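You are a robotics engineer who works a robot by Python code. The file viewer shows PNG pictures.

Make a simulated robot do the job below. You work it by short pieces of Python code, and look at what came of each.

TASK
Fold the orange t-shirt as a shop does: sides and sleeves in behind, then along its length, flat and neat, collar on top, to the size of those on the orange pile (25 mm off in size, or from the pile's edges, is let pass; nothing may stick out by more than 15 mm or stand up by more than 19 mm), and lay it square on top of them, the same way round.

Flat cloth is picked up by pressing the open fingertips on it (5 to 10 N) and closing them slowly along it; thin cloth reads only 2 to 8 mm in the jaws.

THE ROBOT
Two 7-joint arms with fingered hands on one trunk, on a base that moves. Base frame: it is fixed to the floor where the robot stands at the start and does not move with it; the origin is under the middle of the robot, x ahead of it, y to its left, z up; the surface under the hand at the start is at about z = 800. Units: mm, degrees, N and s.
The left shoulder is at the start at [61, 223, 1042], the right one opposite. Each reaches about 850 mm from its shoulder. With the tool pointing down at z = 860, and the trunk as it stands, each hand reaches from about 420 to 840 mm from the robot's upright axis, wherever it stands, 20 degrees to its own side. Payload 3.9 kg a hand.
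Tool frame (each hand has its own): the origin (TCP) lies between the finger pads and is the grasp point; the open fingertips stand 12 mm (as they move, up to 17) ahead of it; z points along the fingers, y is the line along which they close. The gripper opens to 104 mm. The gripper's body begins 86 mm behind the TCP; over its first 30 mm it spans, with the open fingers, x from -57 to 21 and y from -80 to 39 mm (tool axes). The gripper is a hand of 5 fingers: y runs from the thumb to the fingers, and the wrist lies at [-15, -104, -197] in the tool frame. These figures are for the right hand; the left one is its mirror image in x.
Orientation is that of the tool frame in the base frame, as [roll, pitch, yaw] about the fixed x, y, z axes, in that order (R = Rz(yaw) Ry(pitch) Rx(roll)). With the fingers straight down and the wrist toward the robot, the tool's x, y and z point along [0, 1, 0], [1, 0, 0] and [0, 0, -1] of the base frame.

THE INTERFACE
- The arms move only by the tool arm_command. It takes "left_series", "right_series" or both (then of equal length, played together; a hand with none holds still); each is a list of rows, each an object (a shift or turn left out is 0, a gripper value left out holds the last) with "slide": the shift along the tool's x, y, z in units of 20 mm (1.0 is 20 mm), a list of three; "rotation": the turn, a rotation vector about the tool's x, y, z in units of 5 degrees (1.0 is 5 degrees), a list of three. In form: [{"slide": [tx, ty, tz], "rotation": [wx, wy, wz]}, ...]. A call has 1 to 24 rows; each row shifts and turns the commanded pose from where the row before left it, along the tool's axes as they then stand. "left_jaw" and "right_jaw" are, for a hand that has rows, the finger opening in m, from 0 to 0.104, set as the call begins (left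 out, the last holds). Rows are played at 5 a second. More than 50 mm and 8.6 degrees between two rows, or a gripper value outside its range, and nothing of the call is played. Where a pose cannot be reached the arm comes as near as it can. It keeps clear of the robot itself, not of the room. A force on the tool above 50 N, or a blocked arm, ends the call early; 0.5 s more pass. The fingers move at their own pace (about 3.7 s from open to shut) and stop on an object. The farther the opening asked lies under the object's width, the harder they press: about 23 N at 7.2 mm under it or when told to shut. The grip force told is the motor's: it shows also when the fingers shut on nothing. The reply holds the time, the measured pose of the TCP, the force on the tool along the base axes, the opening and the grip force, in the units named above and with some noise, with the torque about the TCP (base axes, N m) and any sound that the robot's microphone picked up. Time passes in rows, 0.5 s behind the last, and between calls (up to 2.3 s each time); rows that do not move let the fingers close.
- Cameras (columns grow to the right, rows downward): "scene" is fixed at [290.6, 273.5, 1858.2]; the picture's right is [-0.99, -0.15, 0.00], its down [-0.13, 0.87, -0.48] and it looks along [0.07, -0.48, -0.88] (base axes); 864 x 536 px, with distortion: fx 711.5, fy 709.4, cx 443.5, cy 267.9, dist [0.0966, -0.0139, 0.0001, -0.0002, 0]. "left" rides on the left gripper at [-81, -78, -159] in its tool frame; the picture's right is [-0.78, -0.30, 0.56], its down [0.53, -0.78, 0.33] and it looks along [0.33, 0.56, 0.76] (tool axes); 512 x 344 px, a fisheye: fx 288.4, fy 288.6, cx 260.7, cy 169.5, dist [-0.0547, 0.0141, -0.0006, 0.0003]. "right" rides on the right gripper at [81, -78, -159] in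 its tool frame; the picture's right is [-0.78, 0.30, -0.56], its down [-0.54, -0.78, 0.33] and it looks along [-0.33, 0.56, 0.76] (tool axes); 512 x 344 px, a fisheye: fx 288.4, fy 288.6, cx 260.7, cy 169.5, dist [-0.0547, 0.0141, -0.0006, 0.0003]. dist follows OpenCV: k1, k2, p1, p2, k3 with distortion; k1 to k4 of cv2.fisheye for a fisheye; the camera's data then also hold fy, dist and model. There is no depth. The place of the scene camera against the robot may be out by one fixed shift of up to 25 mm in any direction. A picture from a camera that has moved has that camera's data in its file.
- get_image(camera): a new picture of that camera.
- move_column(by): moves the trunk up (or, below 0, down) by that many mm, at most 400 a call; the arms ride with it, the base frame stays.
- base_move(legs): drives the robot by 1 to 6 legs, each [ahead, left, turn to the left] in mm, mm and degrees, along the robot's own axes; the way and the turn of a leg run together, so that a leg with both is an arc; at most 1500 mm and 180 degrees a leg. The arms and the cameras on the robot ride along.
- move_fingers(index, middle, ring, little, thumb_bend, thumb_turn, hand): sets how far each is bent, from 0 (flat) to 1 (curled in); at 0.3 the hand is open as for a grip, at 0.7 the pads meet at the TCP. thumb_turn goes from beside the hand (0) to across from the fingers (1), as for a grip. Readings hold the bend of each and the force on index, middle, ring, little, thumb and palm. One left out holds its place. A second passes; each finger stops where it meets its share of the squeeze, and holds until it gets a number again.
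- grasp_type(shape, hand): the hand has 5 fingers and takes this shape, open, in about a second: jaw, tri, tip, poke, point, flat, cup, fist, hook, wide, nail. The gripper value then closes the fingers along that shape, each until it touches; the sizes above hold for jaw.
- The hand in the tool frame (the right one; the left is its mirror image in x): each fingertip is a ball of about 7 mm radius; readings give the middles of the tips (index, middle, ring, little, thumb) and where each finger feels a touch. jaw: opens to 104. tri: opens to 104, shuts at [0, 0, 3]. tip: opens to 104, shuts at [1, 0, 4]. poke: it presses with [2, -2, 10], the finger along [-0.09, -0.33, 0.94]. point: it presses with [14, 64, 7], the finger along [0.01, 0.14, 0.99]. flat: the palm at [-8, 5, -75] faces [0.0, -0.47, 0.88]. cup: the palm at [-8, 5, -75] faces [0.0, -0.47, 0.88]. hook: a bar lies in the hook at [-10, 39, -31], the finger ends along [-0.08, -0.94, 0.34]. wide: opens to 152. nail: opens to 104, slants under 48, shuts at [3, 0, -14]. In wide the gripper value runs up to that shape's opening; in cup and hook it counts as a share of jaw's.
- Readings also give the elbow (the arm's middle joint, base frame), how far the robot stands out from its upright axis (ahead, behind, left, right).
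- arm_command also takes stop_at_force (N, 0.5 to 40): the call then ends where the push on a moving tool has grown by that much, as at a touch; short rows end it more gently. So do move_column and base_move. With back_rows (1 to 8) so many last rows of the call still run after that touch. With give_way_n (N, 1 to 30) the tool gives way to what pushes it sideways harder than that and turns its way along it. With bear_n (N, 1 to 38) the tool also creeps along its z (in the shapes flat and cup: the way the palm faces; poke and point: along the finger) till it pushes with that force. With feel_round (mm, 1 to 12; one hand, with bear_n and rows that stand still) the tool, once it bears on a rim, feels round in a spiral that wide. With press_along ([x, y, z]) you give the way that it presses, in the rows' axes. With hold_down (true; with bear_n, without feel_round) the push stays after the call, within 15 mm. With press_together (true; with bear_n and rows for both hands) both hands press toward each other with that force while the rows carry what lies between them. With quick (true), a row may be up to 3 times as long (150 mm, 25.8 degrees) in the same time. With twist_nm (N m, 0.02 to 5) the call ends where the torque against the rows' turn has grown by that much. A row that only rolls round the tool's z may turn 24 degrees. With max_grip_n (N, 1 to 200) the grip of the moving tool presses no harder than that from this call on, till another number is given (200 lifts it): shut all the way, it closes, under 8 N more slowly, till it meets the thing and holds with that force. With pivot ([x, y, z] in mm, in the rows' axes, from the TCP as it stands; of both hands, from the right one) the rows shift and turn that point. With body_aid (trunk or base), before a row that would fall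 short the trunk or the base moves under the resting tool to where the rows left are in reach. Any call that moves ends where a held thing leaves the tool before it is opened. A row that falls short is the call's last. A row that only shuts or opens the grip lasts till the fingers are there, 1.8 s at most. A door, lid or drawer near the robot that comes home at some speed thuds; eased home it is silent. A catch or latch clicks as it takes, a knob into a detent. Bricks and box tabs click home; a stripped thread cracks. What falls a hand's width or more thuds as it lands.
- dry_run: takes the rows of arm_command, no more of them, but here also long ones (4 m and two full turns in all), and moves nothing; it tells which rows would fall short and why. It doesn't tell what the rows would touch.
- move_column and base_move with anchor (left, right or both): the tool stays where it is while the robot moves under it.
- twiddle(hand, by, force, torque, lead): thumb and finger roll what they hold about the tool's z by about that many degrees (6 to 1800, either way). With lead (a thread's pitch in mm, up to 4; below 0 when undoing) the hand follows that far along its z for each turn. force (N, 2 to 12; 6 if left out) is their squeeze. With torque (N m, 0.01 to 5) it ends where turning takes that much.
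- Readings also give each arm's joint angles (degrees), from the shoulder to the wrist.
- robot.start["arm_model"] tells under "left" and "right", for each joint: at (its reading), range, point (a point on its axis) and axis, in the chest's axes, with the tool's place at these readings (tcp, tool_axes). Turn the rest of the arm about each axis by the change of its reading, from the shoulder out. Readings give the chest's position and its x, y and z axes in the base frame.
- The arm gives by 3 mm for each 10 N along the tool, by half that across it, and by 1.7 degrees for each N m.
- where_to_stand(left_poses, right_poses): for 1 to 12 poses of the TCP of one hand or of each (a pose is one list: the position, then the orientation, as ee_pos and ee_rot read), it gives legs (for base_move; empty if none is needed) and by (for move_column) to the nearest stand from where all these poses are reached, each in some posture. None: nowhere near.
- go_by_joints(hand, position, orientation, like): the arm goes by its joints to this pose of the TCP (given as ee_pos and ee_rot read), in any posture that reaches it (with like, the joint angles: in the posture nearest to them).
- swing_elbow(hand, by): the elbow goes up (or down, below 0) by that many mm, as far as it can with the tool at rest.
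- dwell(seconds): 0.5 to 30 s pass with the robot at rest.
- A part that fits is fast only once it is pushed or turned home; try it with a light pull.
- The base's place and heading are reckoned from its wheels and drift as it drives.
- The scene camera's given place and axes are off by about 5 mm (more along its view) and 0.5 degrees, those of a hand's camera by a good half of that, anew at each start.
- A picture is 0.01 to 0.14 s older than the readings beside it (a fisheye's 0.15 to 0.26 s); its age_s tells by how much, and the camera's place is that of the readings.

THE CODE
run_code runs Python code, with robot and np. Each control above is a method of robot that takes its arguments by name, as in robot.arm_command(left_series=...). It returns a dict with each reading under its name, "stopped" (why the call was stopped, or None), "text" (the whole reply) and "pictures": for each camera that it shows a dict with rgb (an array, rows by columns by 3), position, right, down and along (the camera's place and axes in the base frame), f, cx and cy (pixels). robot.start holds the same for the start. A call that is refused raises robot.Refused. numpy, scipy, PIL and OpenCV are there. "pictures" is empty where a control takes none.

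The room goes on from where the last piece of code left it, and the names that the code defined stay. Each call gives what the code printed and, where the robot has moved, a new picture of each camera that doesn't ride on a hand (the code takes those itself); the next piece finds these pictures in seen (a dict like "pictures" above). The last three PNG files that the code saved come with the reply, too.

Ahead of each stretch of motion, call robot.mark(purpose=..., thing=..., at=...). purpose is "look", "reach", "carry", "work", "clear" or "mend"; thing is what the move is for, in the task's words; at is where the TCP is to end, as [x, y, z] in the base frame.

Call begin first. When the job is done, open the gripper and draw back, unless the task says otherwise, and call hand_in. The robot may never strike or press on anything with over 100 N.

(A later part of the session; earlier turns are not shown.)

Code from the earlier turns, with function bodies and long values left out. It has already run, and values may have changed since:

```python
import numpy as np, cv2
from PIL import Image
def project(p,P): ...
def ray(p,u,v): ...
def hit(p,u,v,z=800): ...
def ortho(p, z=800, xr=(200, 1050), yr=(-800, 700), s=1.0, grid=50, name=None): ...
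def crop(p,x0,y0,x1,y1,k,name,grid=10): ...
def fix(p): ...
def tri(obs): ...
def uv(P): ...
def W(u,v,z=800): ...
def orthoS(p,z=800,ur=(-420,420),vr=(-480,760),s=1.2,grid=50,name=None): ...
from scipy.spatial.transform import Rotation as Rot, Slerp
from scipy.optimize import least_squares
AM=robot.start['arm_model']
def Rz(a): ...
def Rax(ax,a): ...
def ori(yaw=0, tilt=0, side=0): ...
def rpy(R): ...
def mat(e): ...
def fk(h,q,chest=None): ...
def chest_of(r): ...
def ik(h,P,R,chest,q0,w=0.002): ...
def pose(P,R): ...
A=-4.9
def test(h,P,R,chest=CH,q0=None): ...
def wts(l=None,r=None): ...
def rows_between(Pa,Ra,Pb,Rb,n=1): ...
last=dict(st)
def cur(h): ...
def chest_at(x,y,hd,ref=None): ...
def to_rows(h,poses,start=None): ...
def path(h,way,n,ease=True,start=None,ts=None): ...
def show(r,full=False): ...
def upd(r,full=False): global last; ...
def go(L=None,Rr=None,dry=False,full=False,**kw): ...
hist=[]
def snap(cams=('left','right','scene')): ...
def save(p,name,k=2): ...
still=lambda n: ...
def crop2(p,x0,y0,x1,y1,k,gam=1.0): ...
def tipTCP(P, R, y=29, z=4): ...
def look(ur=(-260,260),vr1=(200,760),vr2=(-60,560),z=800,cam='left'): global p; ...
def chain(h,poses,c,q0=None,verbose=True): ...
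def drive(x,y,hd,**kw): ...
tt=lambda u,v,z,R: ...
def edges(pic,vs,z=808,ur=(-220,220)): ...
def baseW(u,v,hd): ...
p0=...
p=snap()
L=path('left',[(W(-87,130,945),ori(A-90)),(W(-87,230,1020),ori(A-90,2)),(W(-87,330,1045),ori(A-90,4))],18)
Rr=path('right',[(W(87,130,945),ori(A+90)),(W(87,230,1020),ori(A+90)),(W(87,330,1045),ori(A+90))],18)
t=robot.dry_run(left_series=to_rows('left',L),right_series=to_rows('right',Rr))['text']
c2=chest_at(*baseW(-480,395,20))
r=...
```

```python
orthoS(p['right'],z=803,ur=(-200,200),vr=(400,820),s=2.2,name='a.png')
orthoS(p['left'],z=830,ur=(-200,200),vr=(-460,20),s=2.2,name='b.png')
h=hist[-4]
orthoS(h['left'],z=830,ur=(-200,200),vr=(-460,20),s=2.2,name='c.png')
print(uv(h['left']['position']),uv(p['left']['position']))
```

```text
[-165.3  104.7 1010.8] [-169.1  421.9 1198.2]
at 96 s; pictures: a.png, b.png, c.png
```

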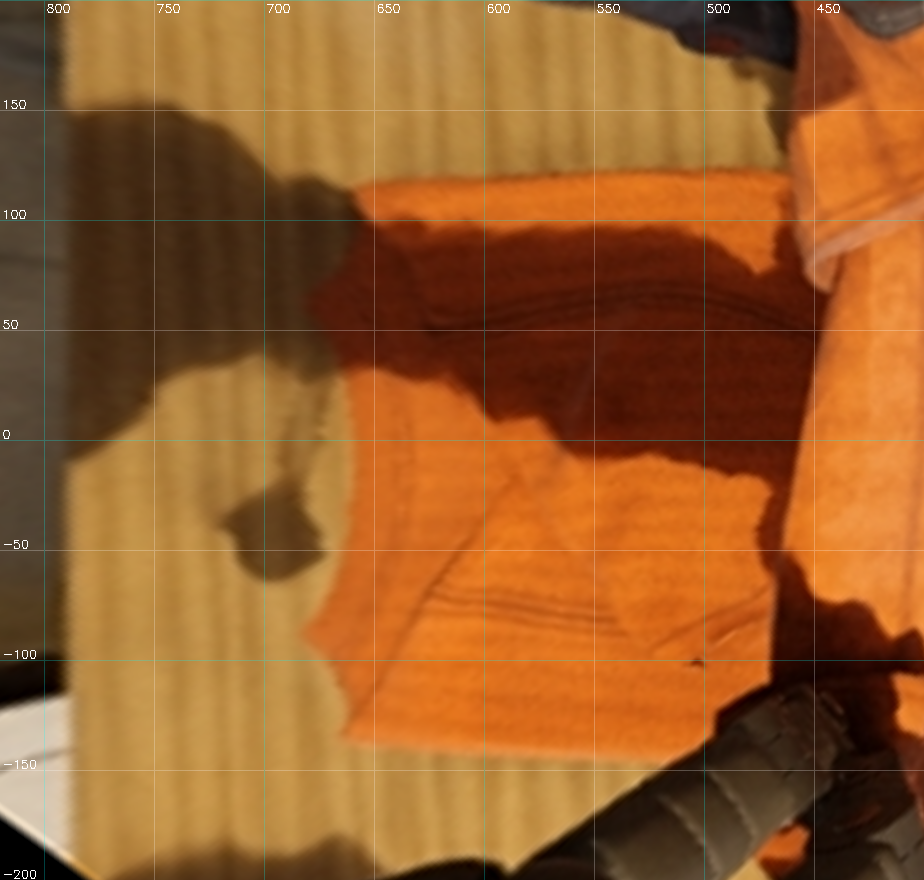

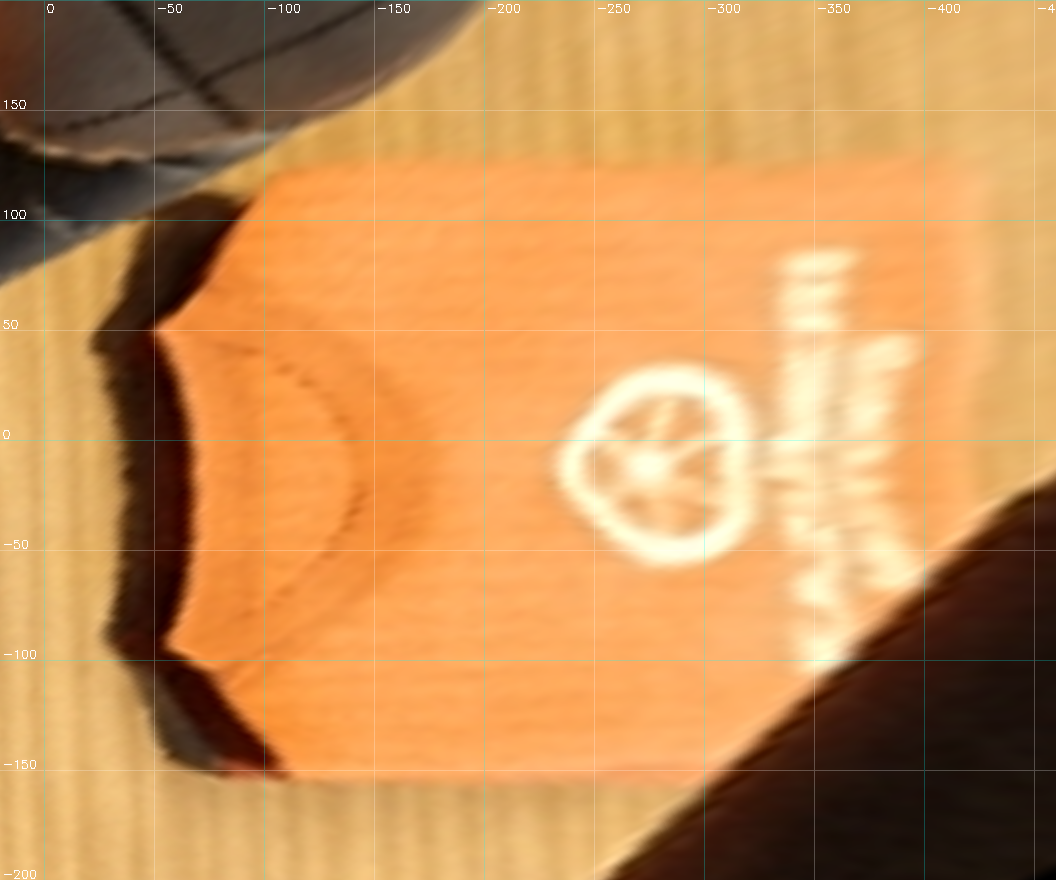

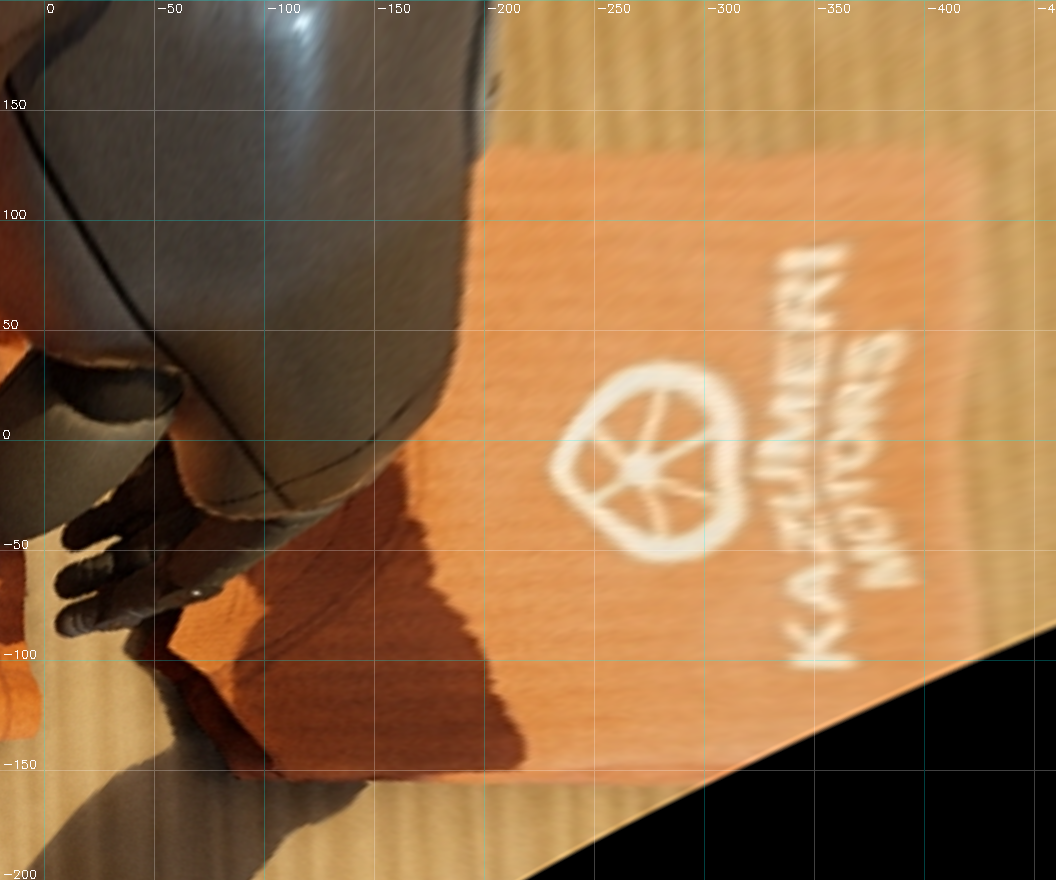

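```python
robot.mark(purpose='work',thing='fold the orange t-shirt along its length',at=[float(x) for x in W(-88,598,840)])
L=path('left',[(W(-88,440,1005),ori(A-90,8)),(W(-88,545,915),ori(A-90,14)),(W(-88,588,862),ori(A-90,18)),(W(-88,598,840),ori(A-90,18))],18)
Rr=path('right',[(W(86,440,1005),ori(A+90,-6)),(W(86,545,915),ori(A+90,-14)),(W(86,588,862),ori(A+90,-18)),(W(86,598,840),ori(A+90,-18))],18)
t=robot.dry_run(left_series=to_rows('left',L),right_series=to_rows('right',Rr))['text'];print(t)
def look2(z=810,ur=(-200,200),v1=(250,720),v2=(400,760),v3=(250,560)):
    global p
    p=snap()
    save(p['left'],'a.png');save(p['right'],'b.png')
    Image.fromarray(np.hstack([orthoS(p['right'],z=z,ur=ur,vr=v2,s=1.6),orthoS(p['left'],z=z,ur=ur,vr=v1,s=1.6),orthoS(p['scene'],z=z,ur=ur,vr=v3,s=1.6)])).save('c.png')
if t.startswith('every row'):
    r=go(L,Rr);look2()
```

```text
every row is in reach
left fingertips at the last pose, as now bent (base frame): [[609.0, 238.0, 838.0], [623.0, 238.0, 837.0], [642.0, 244.0, 840.0], [657.0, 244.0, 852.0], [615.0, 254.0, 833.0]]
right fingertips at the last pose, as now bent (base frame): [[782.0, 234.0, 836.0], [799.0, 233.0, 835.0], [815.0, 229.0, 841.0], [831.0, 234.0, 851.0], [787.0, 218.0, 842.0]]
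t 99.7 stopped None base [207.3, 76.1, 15.9]
left uvz [-89.  599.5 839.9] rot [162.0, 0.0, -4.8] F [-0.5, -0.6, 0.4] w 0.0 grip 22.9 ff [0.0, 0.0, 0.0, 0.0, 0.1, 0.1] q [71.5, 37.7, -57.8, 96.7, 115.9, -76.5, -60.1]
right uvz [ 85.4 599.4 840.2] rot [-162.0, 0.2, 175.1] F [1.2, 0.7, -0.1] w 0.0 grip 22.7 ff [0.0, 0.0, 0.0, 0.0, 0.0, 0.0] q [102.6, 10.9, -91.2, 60.1, 99.0, -72.6, -21.1]
at 100 s; pictures: scene, a.png, b.png, c.png
```

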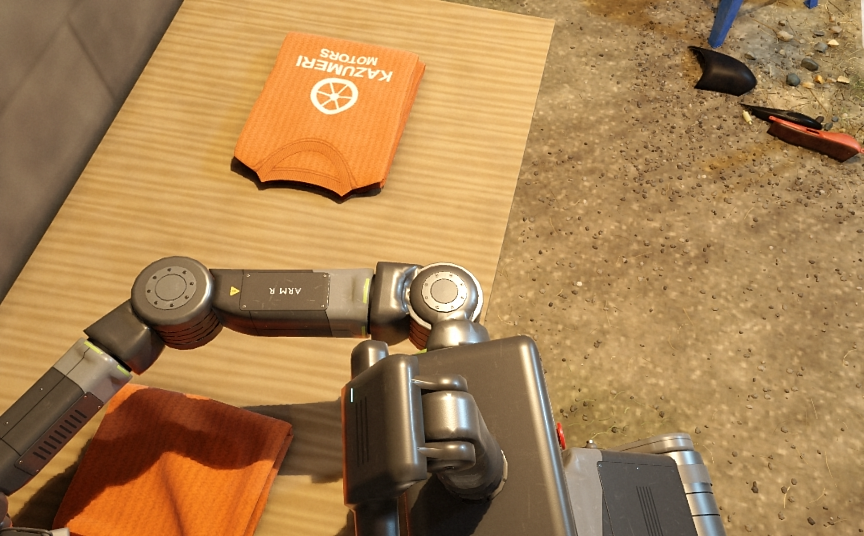

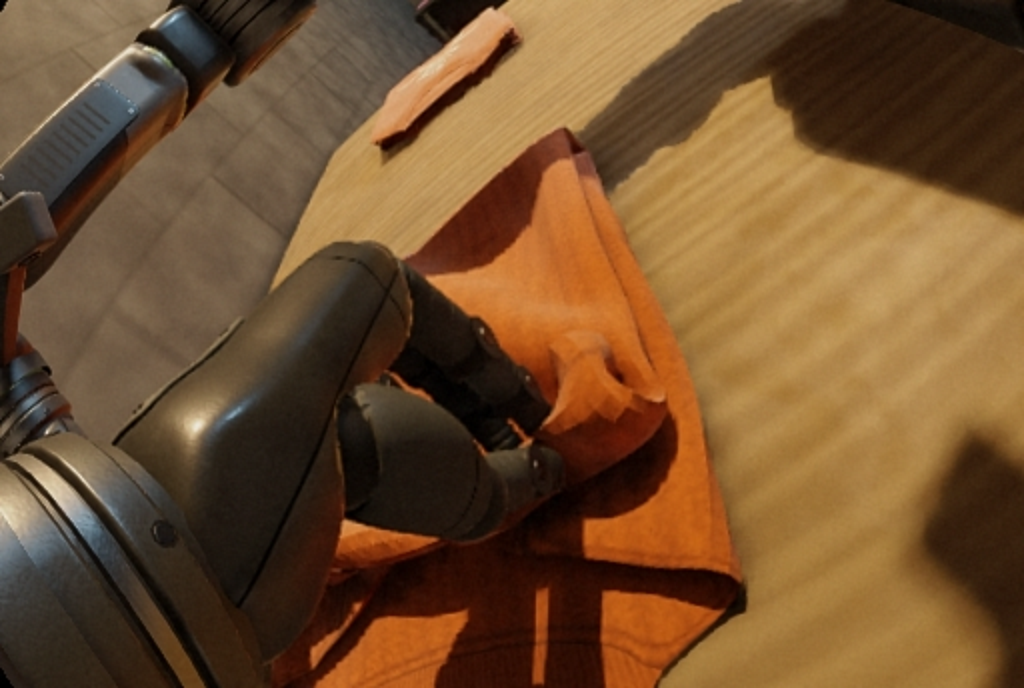

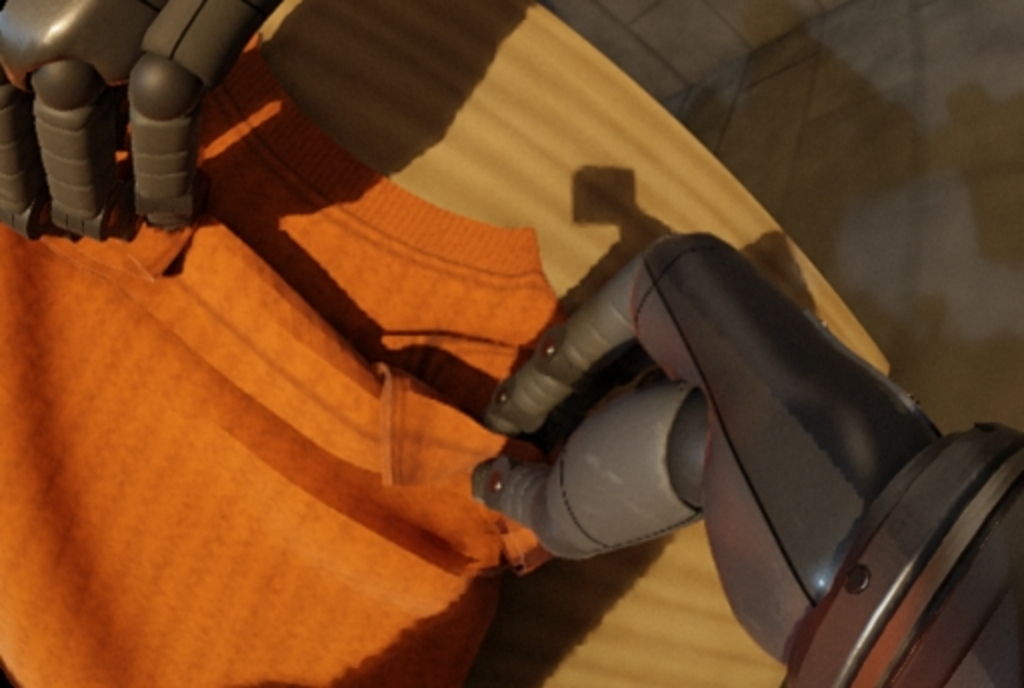

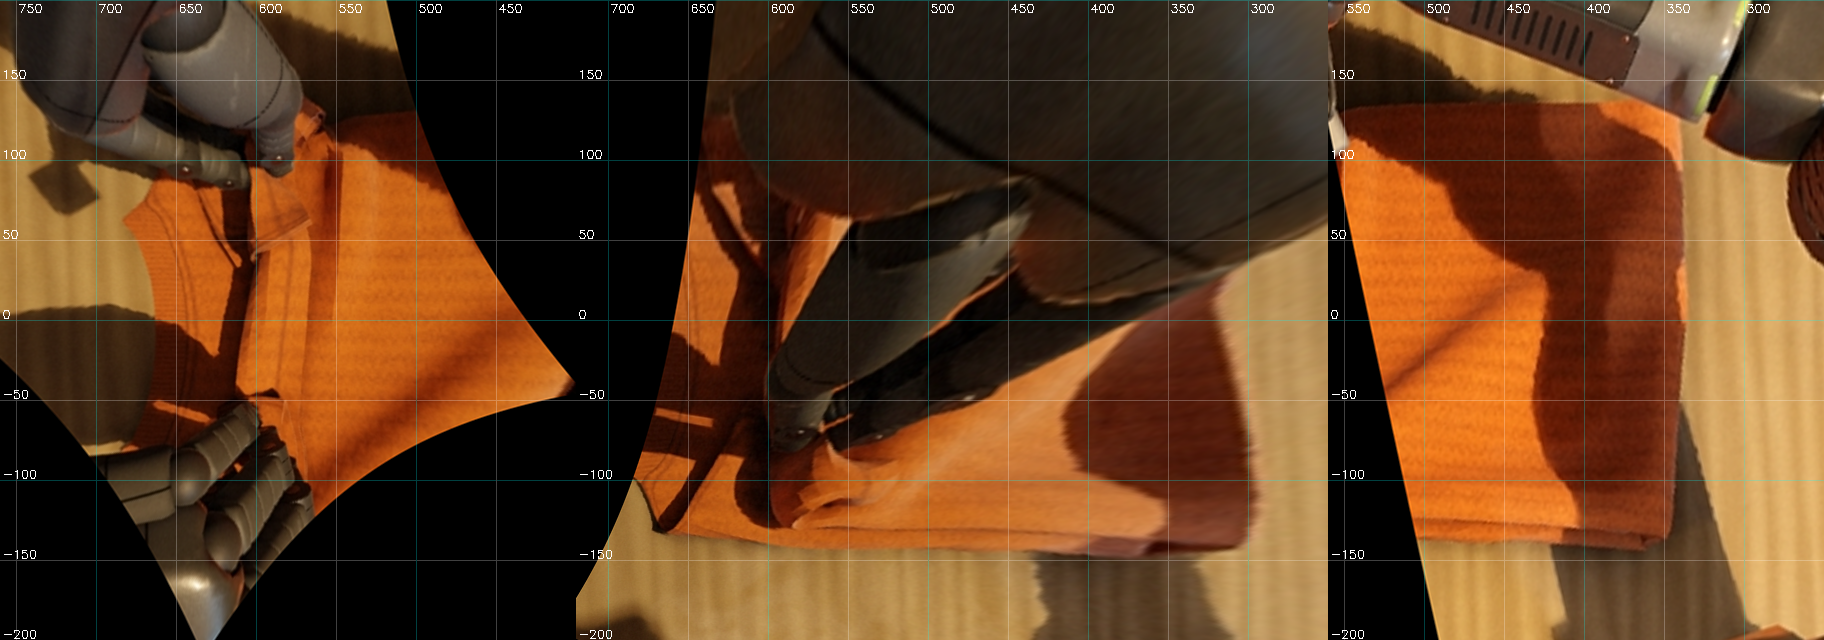

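```python
robot.mark(purpose='clear',thing='hem of the orange t-shirt',at=[float(x) for x in W(-88,610,890)])
L=path('left',[(W(-88,612,838),ori(A-90,8)),(W(-88,622,855),ori(A-90,2)),(W(-88,605,890),ori(A-90,0))],12,ts=[0,.42,.7,1],ease=False)
Rr=path('right',[(W(86,612,838),ori(A+90,-8)),(W(86,622,855),ori(A+90,-2)),(W(86,605,890),ori(A+90,0))],12,ts=[0,.42,.7,1],ease=False)
t=robot.dry_run(left_series=to_rows('left',L),right_series=to_rows('right',Rr))['text'];print(t)
if t.startswith('every row'):
    r=go(L,Rr,left_jaw=0.036,right_jaw=0.036);look2()
```

```text
every row is in reach
left fingertips at the last pose, as now bent (base frame): [[610.0, 243.0, 885.0], [627.0, 245.0, 885.0], [643.0, 248.0, 890.0], [658.0, 246.0, 902.0], [617.0, 259.0, 887.0]]
right fingertips at the last pose, as now bent (base frame): [[783.0, 241.0, 886.0], [800.0, 240.0, 886.0], [817.0, 235.0, 890.0], [832.0, 235.0, 902.0], [789.0, 224.0, 887.0]]
t 103.4 stopped None base [207.3, 76.1, 15.9]
left uvz [-87.9 604.4 889.3] rot [-180.0, -0.1, -4.8] F [-0.8, -0.1, 0.3] w 37.6 grip 0.0 ff [0.0, 0.1, 0.0, 0.0, 0.0, 0.0] q [86.0, 33.7, -62.6, 99.9, 108.1, -85.1, -45.1]
right uvz [ 86.3 605.7 890.3] rot [180.0, 0.0, 175.2] F [0.3, 0.0, -0.5] w 37.2 grip 0.1 ff [0.0, 0.0, 0.0, 0.0, 0.0, 0.1] q [101.7, 21.6, -84.0, 72.1, 102.0, -61.8, -21.5]
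at 103 s; pictures: scene, a.png, b.png, c.png
```

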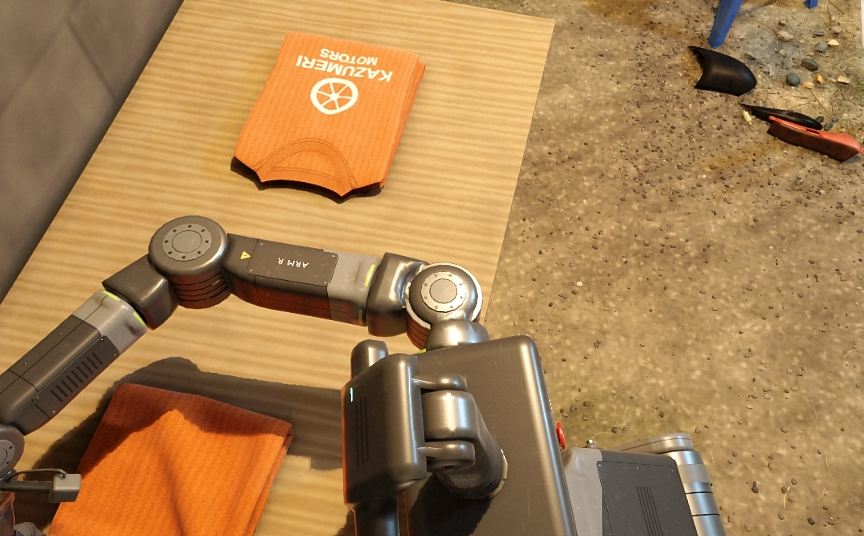

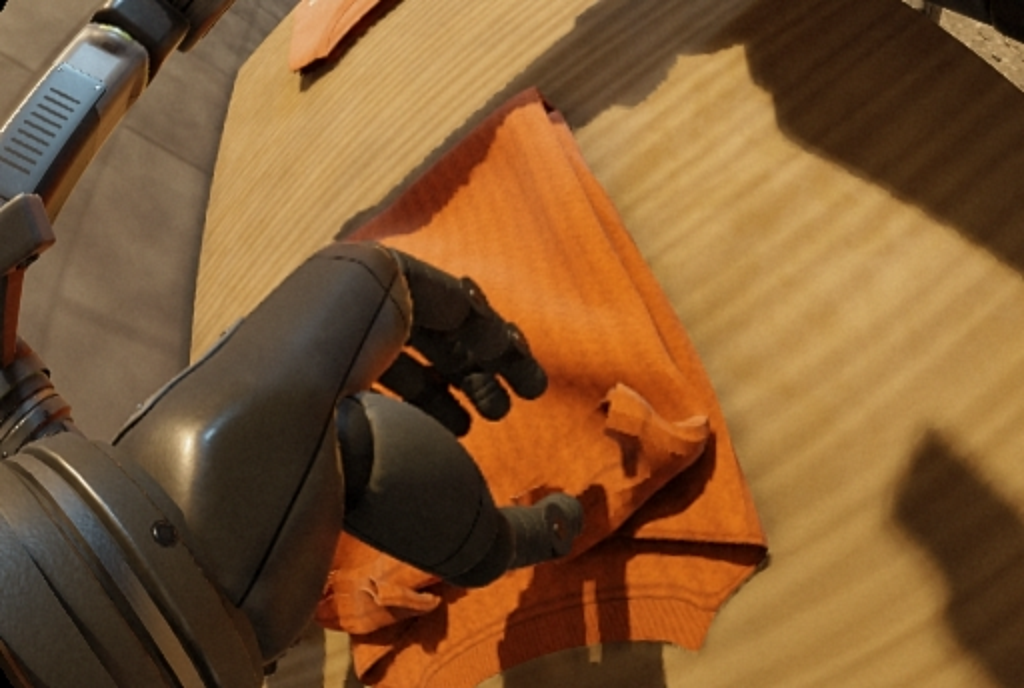

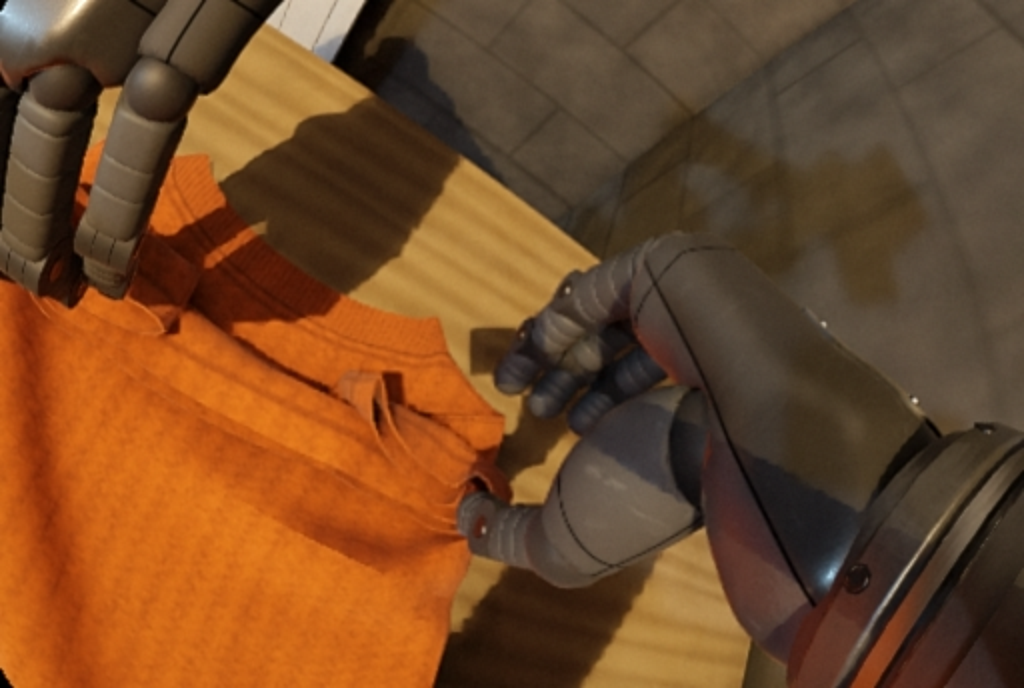

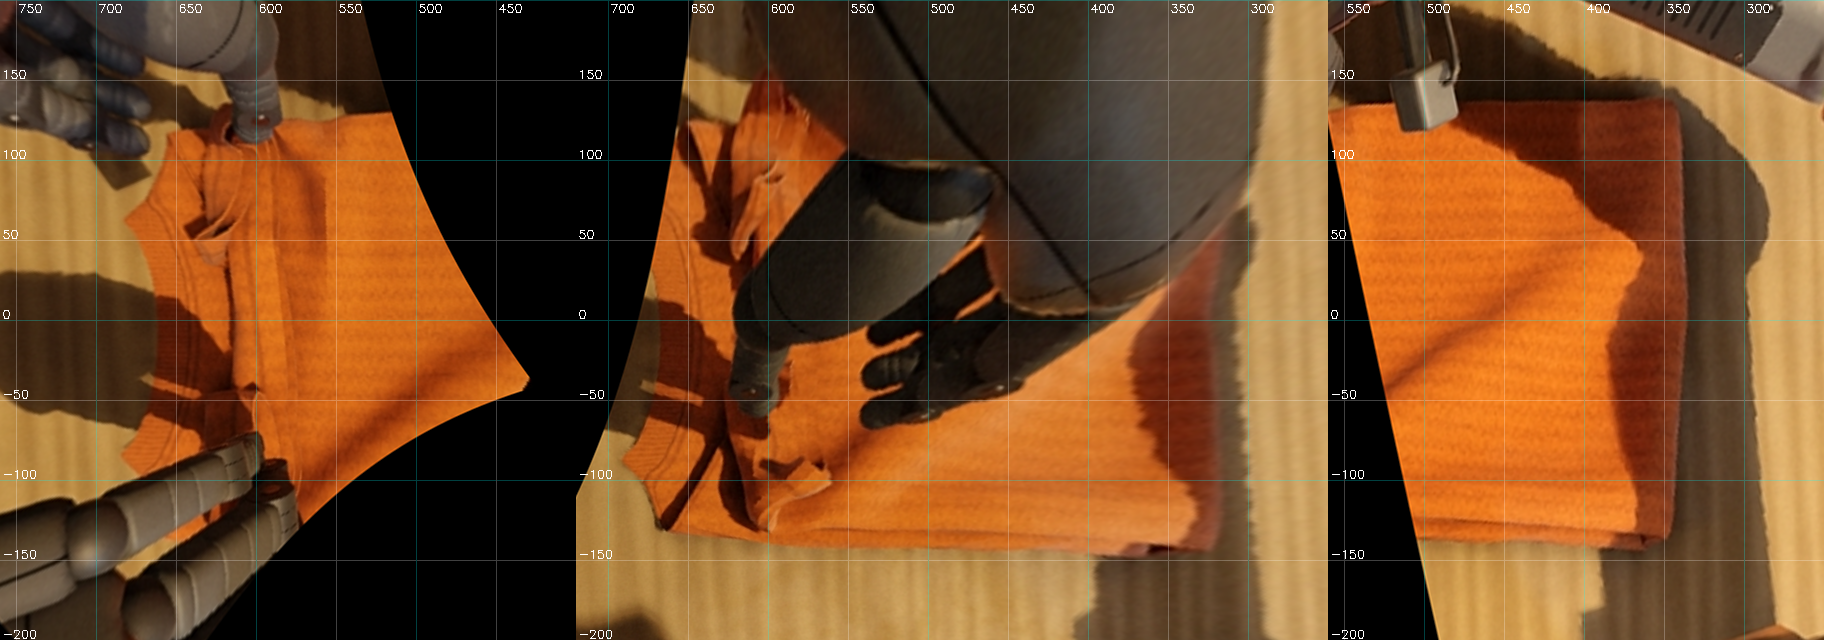

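```python
def spread(h,u,v,z,w,tl):
    # pose with the holding digit's ball centre at (u,v,z)
    if h=='right': R=ori(A+90,tl);return W(u,v,z)-R@np.array([0,-(w/2+7.5),3.2]),R
    R=ori(A-90,-tl);return W(u,v,z)-R@np.array([0,(w/2+7.5),3.8]),R
robot.mark(purpose='work',thing='smooth the hem of the orange t-shirt',at=[float(x) for x in spread('left',-102,535,816,104,2.5)[0]])
L=path('left',[spread('left',-102,530,868,14,10),spread('left',-102,532,840,14,10),spread('left',-102,535,822,14,10)],9)
Rr=path('right',[spread('right',92,532,868,14,10),spread('right',92,534,840,14,10),spread('right',92,537,822,14,10)],9)
t=robot.dry_run(left_series=to_rows('left',L),right_series=to_rows('right',Rr))['text'];print(t)
if t.startswith('every row'):
    r=go(L,Rr,left_jaw=0.014,right_jaw=0.014)
    r=upd(robot.arm_command(left_series=still(7),right_series=still(7),bear_n=4),True)
    p=snap(('left','right'));save(p['left'],'a.png');save(p['right'],'b.png')
```

```text
every row is in reach
left fingertips at the last pose, as now bent (base frame): [[588.0, 174.0, 821.0], [605.0, 172.0, 820.0], [622.0, 170.0, 825.0], [635.0, 164.0, 836.0], [599.0, 223.0, 831.0]]
right fingertips at the last pose, as now bent (base frame): [[786.0, 208.0, 828.0], [803.0, 206.0, 828.0], [819.0, 204.0, 832.0], [833.0, 203.0, 844.0], [787.0, 157.0, 820.0]]
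t 106.2 stopped None base [207.3, 76.1, 15.9]
left uvz [-101.5  549.   829. ] rot [-169.9, 0.1, -5.0] F [-0.2, 0.0, 0.1] w 12.9 grip 0.0 ff [0.1, 0.0, 0.0, 0.0, 0.1, 0.0] q [86.1, 26.2, -72.5, 105.6, 95.5, -81.5, -33.8]
right uvz [ 91.7 549.4 827.4] rot [170.0, -0.3, 175.2] F [-0.7, 0.0, 0.5] w 13.7 grip 0.0 ff [0.0, 0.1, 0.0, 0.1, 0.0, 0.0] q [91.3, 36.1, -82.6, 84.1, 104.0, -48.5, -29.8]
t 108.2 stopped None base [207.3, 76.1, 15.9]
left uvz [-102.2  550.1  822.6] rot [-170.0, 0.1, -5.0] F [-0.3, -0.9, 2.5] w 12.9 grip 0.1 ff [0.1, 0.0, 0.0, 0.0, 0.0, 0.0] q [85.3, 26.6, -72.8, 105.6, 94.9, -81.0, -34.3]
   tips [[-5.9, 13.2, 3.9], [11.7, 14.0, 4.0], [28.0, 13.9, -0.4], [42.8, 18.1, -11.8], [0.4, -14.9, 2.2]]
right uvz [ 91.7 550.6 822.3] rot [170.1, -0.3, 175.2] F [0.0, -1.2, 2.6] w 14.8 grip 0.0 ff [0.0, 0.0, 0.0, 0.0, 0.0, 0.0] q [90.7, 35.7, -82.7, 83.7, 103.7, -48.2, -30.1]
   tips [[5.8, 14.5, 4.5], [-10.0, 14.3, 4.1], [-27.2, 14.4, -0.4], [-41.5, 16.4, -12.1], [-0.1, -15.3, 3.8]]
at 108 s; pictures: scene, a.png, b.png
```

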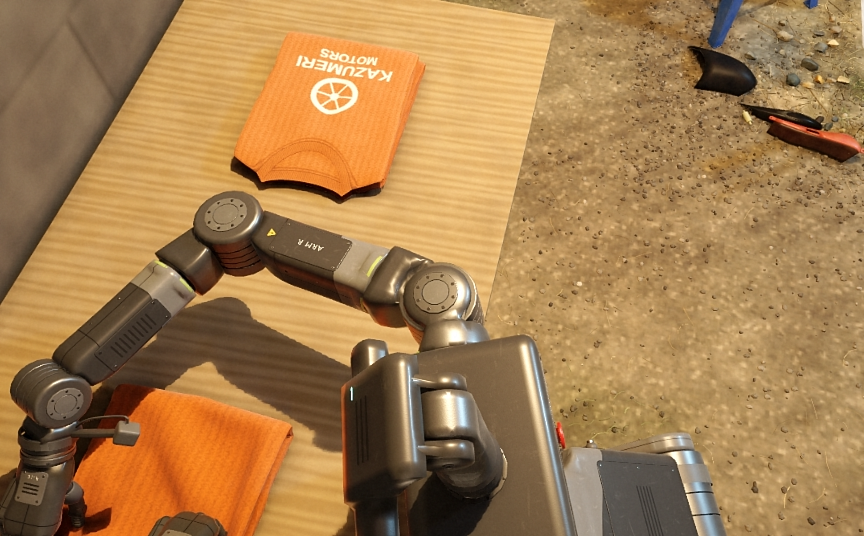

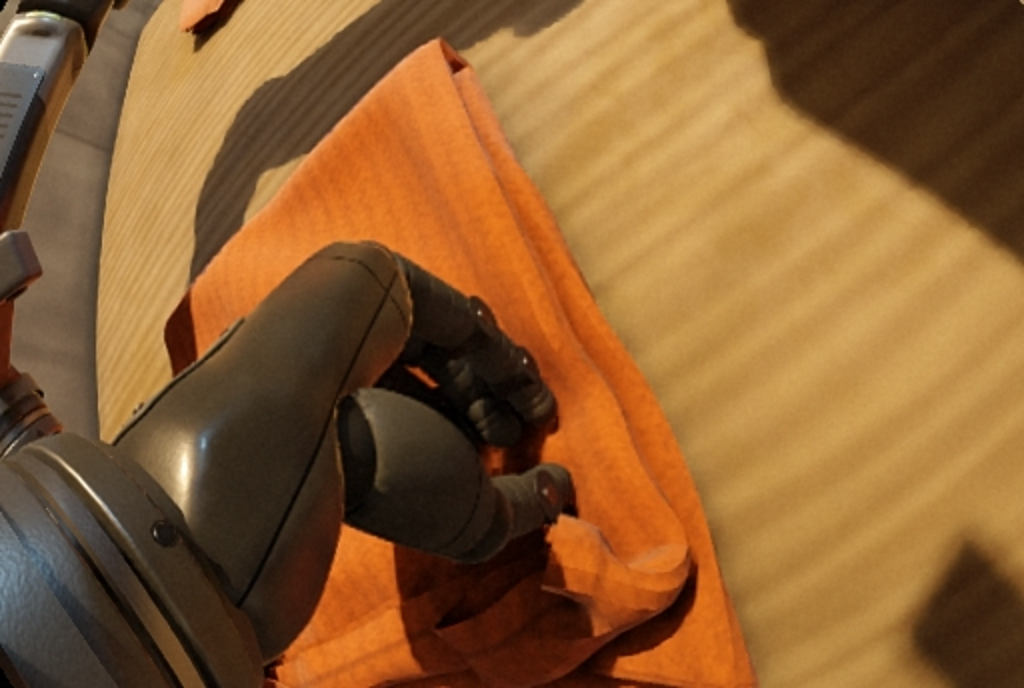

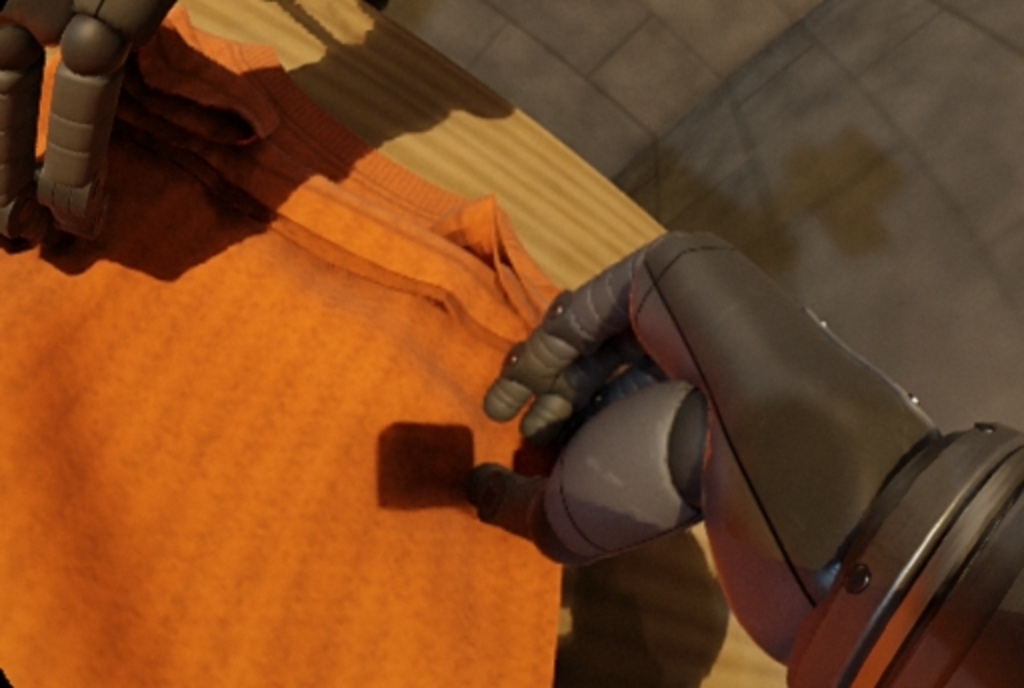

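```python
ws=[min(104,14+5.6*i) for i in range(1,19)]
tls=[np.degrees(np.arcsin(4.8/(w+15))) for w in ws]
L=[spread('left',-102,535.5,815.8,w,tl) for w,tl in zip(ws,tls)]
Rr=[spread('right',92,537,815.8,w,tl) for w,tl in zip(ws,tls)]
t=robot.dry_run(left_series=to_rows('left',L),right_series=to_rows('right',Rr))['text'];print(t)
if t.startswith('every row'):
    r=go(L,Rr,left_jaw=0.104,right_jaw=0.104,bear_n=4,full=True)
    look2()
```

```text
every row is in reach
left fingertips at the last pose, as now bent (base frame): [[593.0, 230.0, 816.0], [610.0, 228.0, 816.0], [627.0, 227.0, 820.0], [642.0, 222.0, 832.0], [602.0, 258.0, 818.0]]
right fingertips at the last pose, as now bent (base frame): [[789.0, 243.0, 816.0], [806.0, 241.0, 816.0], [822.0, 241.0, 821.0], [837.0, 240.0, 833.0], [792.0, 213.0, 816.0]]
t 112.3 stopped None base [207.3, 76.1, 15.9]
left uvz [-101.6  595.3  820.3] rot [-178.3, -0.1, -5.1] F [-0.7, -1.1, 2.9] w 95.8 grip 0.0 ff [0.0, 0.0, 0.0, 0.0, 0.1, 0.1] q [80.0, 35.2, -67.2, 104.1, 101.6, -79.3, -46.3]
   tips [[-6.5, 59.4, 3.4], [11.3, 59.1, 4.4], [28.3, 59.1, 0.3], [41.9, 53.7, -17.6], [0.2, -59.5, 2.3]]
right uvz [ 91.8 596.1 818.2] rot [178.0, 0.1, 175.1] F [0.1, -1.0, 3.0] w 102.2 grip 0.0 ff [0.1, 0.0, 0.0, 0.0, 0.1, 0.1] q [94.6, 24.2, -85.8, 73.9, 99.6, -54.0, -24.8]
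   tips [[6.1, 58.1, 3.0], [-11.1, 58.5, 4.0], [-26.7, 58.5, 0.4], [-42.7, 56.6, -19.2], [0.3, -59.8, 2.4]]
at 112 s; pictures: scene, a.png, b.png, c.png
```

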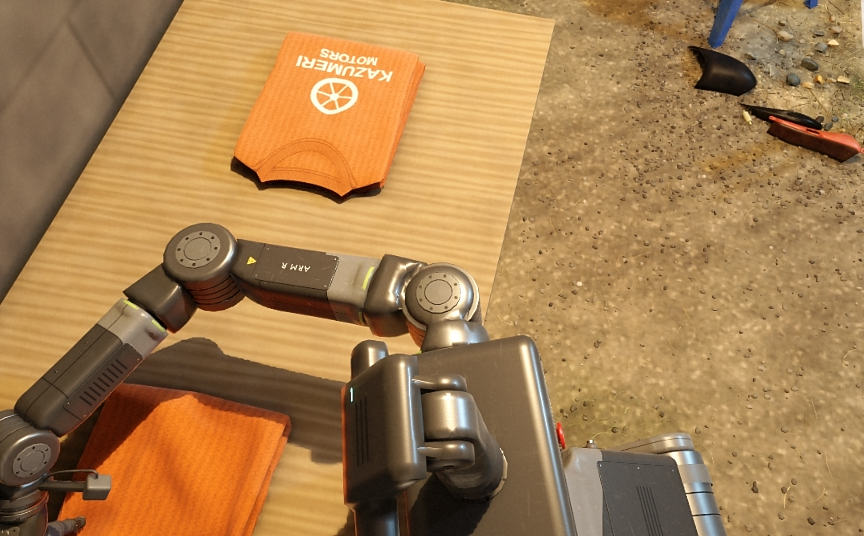

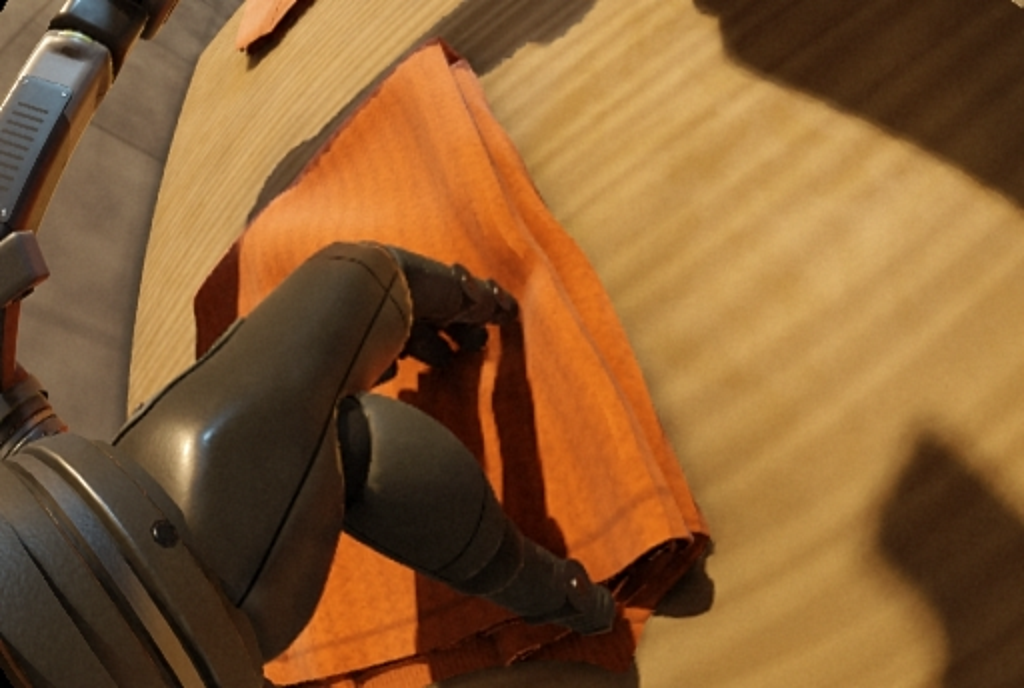

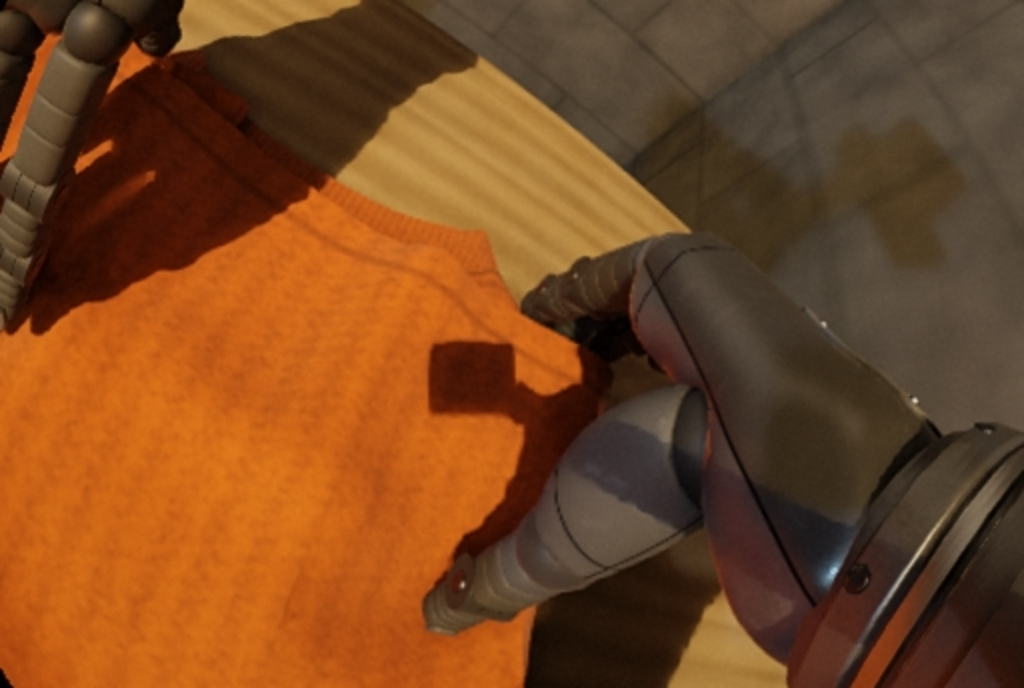

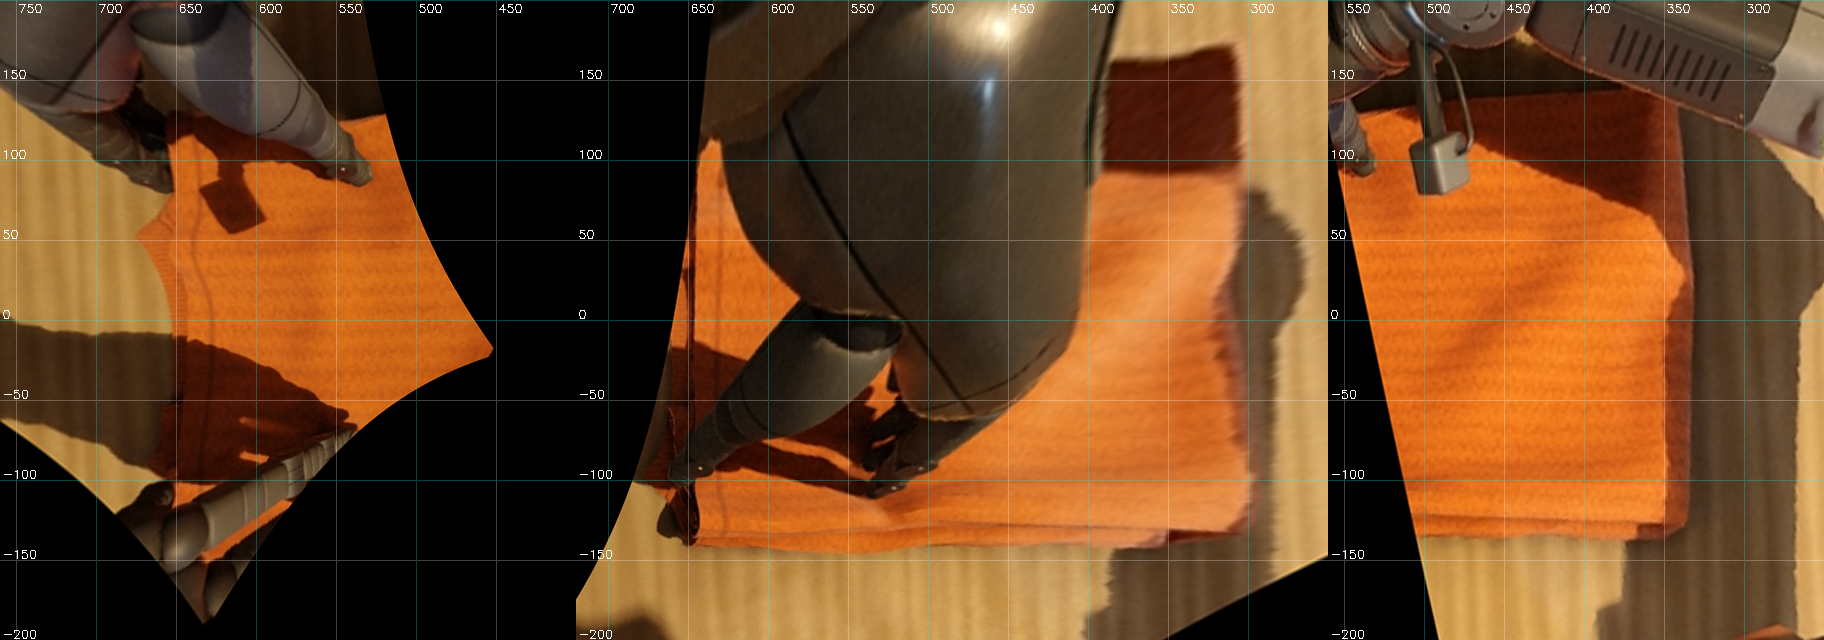

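```python
HS=103;TOE=14
def pair(u,v,z,th,tilt=0,hs=None,toe=None):
    # th: yaw of the pair (finger side) against +u ; tilt about the line between the hands
    hs=hs or HS;toe=TOE if toe is None else toe
    lat=Rz(A+th)@np.array([0,1.,0]);T=Rax(lat,-tilt);C=W(u,v,z)
    return (C+hs*lat,T@ori(A+th-toe)),(C-hs*lat,T@ori(A+th+toe))
def ikm(h,P,R,chest,q0):
    lo,hi=np.array(AM[h]['range']).T;lo=lo.copy();lo[3]=15
    q0=np.clip(np.array(q0,float),lo+.1,hi-.1)
    def f(q):
        p_,r_,pts=fk(h,q,chest)
        m=np.minimum(q-lo,hi-q)
        return np.r_[p_-P,Rot.from_matrix(r_@R.T).as_rotvec()*200,0.05*np.maximum(0,20-m),0.002*(q-q0)]
    s=least_squares(f,q0,bounds=(lo,hi),max_nfev=40)
    return s.x,np.linalg.norm(s.fun[:6]),np.minimum(s.x-lo,hi-s.x).min()
QL=np.array([100,50,-80,100,70,-80,50.]);QR=np.array([100,50,-80,100,110,-80,-40.])
def evalst(states,b,dz=0,dx=0,verbose=False):
    cp,C=chest_at(*baseW(*b));cp=cp+[0,0,dz]+Rz(b[2]+A)@[dx,0,0]
    worst=99;ql,qr=QL,QR
    for s in states:
        l,r_=pair(*s)
        ql,e1,m1=ikm('left',*l,(cp,C),ql);qr,e2,m2=ikm('right',*r_,(cp,C),qr)
        worst=min(worst,m1-e1,m2-e2)
        if verbose: print(s,ql.round(),round(e1),qr.round(),round(e2))
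    return round(worst)
import time
t0=time.time()
for dz in (0,150):
  print('dz',dz)
  for name,S_ in (('pick',[(0,360,818,90,5)]),('lifted',[(0,340,1180,90,0)]),('lifted+25',[(0,340,1180,90,25)]),('hang',[(-12,-40,1190,-90,0)]),('hang-30',[(-12,-40,1190,-90,-30)]),('end',[(-12,-375,860,-90,-25)])):
    sg=1 if S_[0][3]>0 else -1;v0=S_[0][1]
    print(name,{hd:[evalst(S_,(-475,v0-sg*d,sg*hd),dz) for d in (100,200,300,400,500)] for hd in (35,50)})
print(time.time()-t0)
```

```text
dz 0
pick {35: [0, 13, 19, 14, -44], 50: [-47, 0, 14, 20, -2]}
lifted {35: [1, 7, -17, -56, -101], 50: [-24, 4, 12, -22, -65]}
lifted+25 {35: [-21, 2, 7, -8, -51], 50: [-51, -8, 8, 17, -14]}
hang {35: [0, 6, -15, -54, -99], 50: [-19, 5, 13, -20, -63]}
hang-30 {35: [-2, -31, -73, -118, -165], 50: [0, -2, -37, -82, -130]}
end {35: [20, 28, 17, -42, -96], 50: [6, 19, 28, -2, -55]}
dz 150
pick {35: [0, 11, 20, -11, -65], 50: [-30, 1, 14, 24, -21]}
lifted {35: [6, 19, 20, -18, -67], 50: [-20, 7, 18, 20, -28]}
lifted+25 {35: [-26, 5, 16, 15, -22], 50: [-66, -14, 6, 18, 20]}
hang {35: [7, 18, 20, -14, -63], 50: [-14, 8, 19, 20, -24]}
hang-30 {35: [18, 17, -26, -75, -127], 50: [10, 17, 17, -36, -89]}
end {35: [20, 25, 7, -47, -102], 50: [6, 19, 29, -7, -61]}
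14.21160101890564
at 112 s; pictures: none, as the robot has not moved
```

```python
robot.mark(purpose='clear',thing='hem of the orange t-shirt',at=[float(x) for x in W(-102,595,970)])
r=upd(robot.move_column(by=150))
print(r['chest position'],r['chest axes'],r['trunk travel left (down, up)'],r['stands out'])
cp,C=chest_of(last);bx,by,bh=last['robot x, y, heading'];print(Rz(-bh)@(cp-[bx,by,0]))
look2(v1=(250,740),v2=(300,760))
```

```text
t 115.0 stopped None base [207.3, 76.1, 15.9]
left uvz [-101.4  596.4  968.3] rot [-178.0, 0.2, -5.0] F [-0.4, -0.6, 0.1] w 96.1 grip 0.0 ff [0.0, 0.0, 0.1, 0.0, 0.0, 0.0] q [61.6, 26.2, -52.6, 92.6, 91.9, -91.8, -52.4]
right uvz [ 92.3 597.4 966.1] rot [177.6, -0.2, 175.1] F [0.6, 0.7, -0.6] w 101.8 grip 0.1 ff [0.1, 0.0, 0.1, 0.0, 0.1, 0.0] q [69.6, 11.2, -50.6, 56.7, 75.4, -72.4, -36.9]
[186.1, 70.3, 1204.7] [[0.962, 0.2721, -0.023], [-0.2722, 0.9622, -0.0003], [0.0221, 0.0066, 0.9997]] [-318.0, 73.0] [680.0, 360.0, 430.0, 350.0]
[-2.19778792e+01  2.29835841e-01  1.20470000e+03]
at 115 s; pictures: scene, a.png, b.png
```

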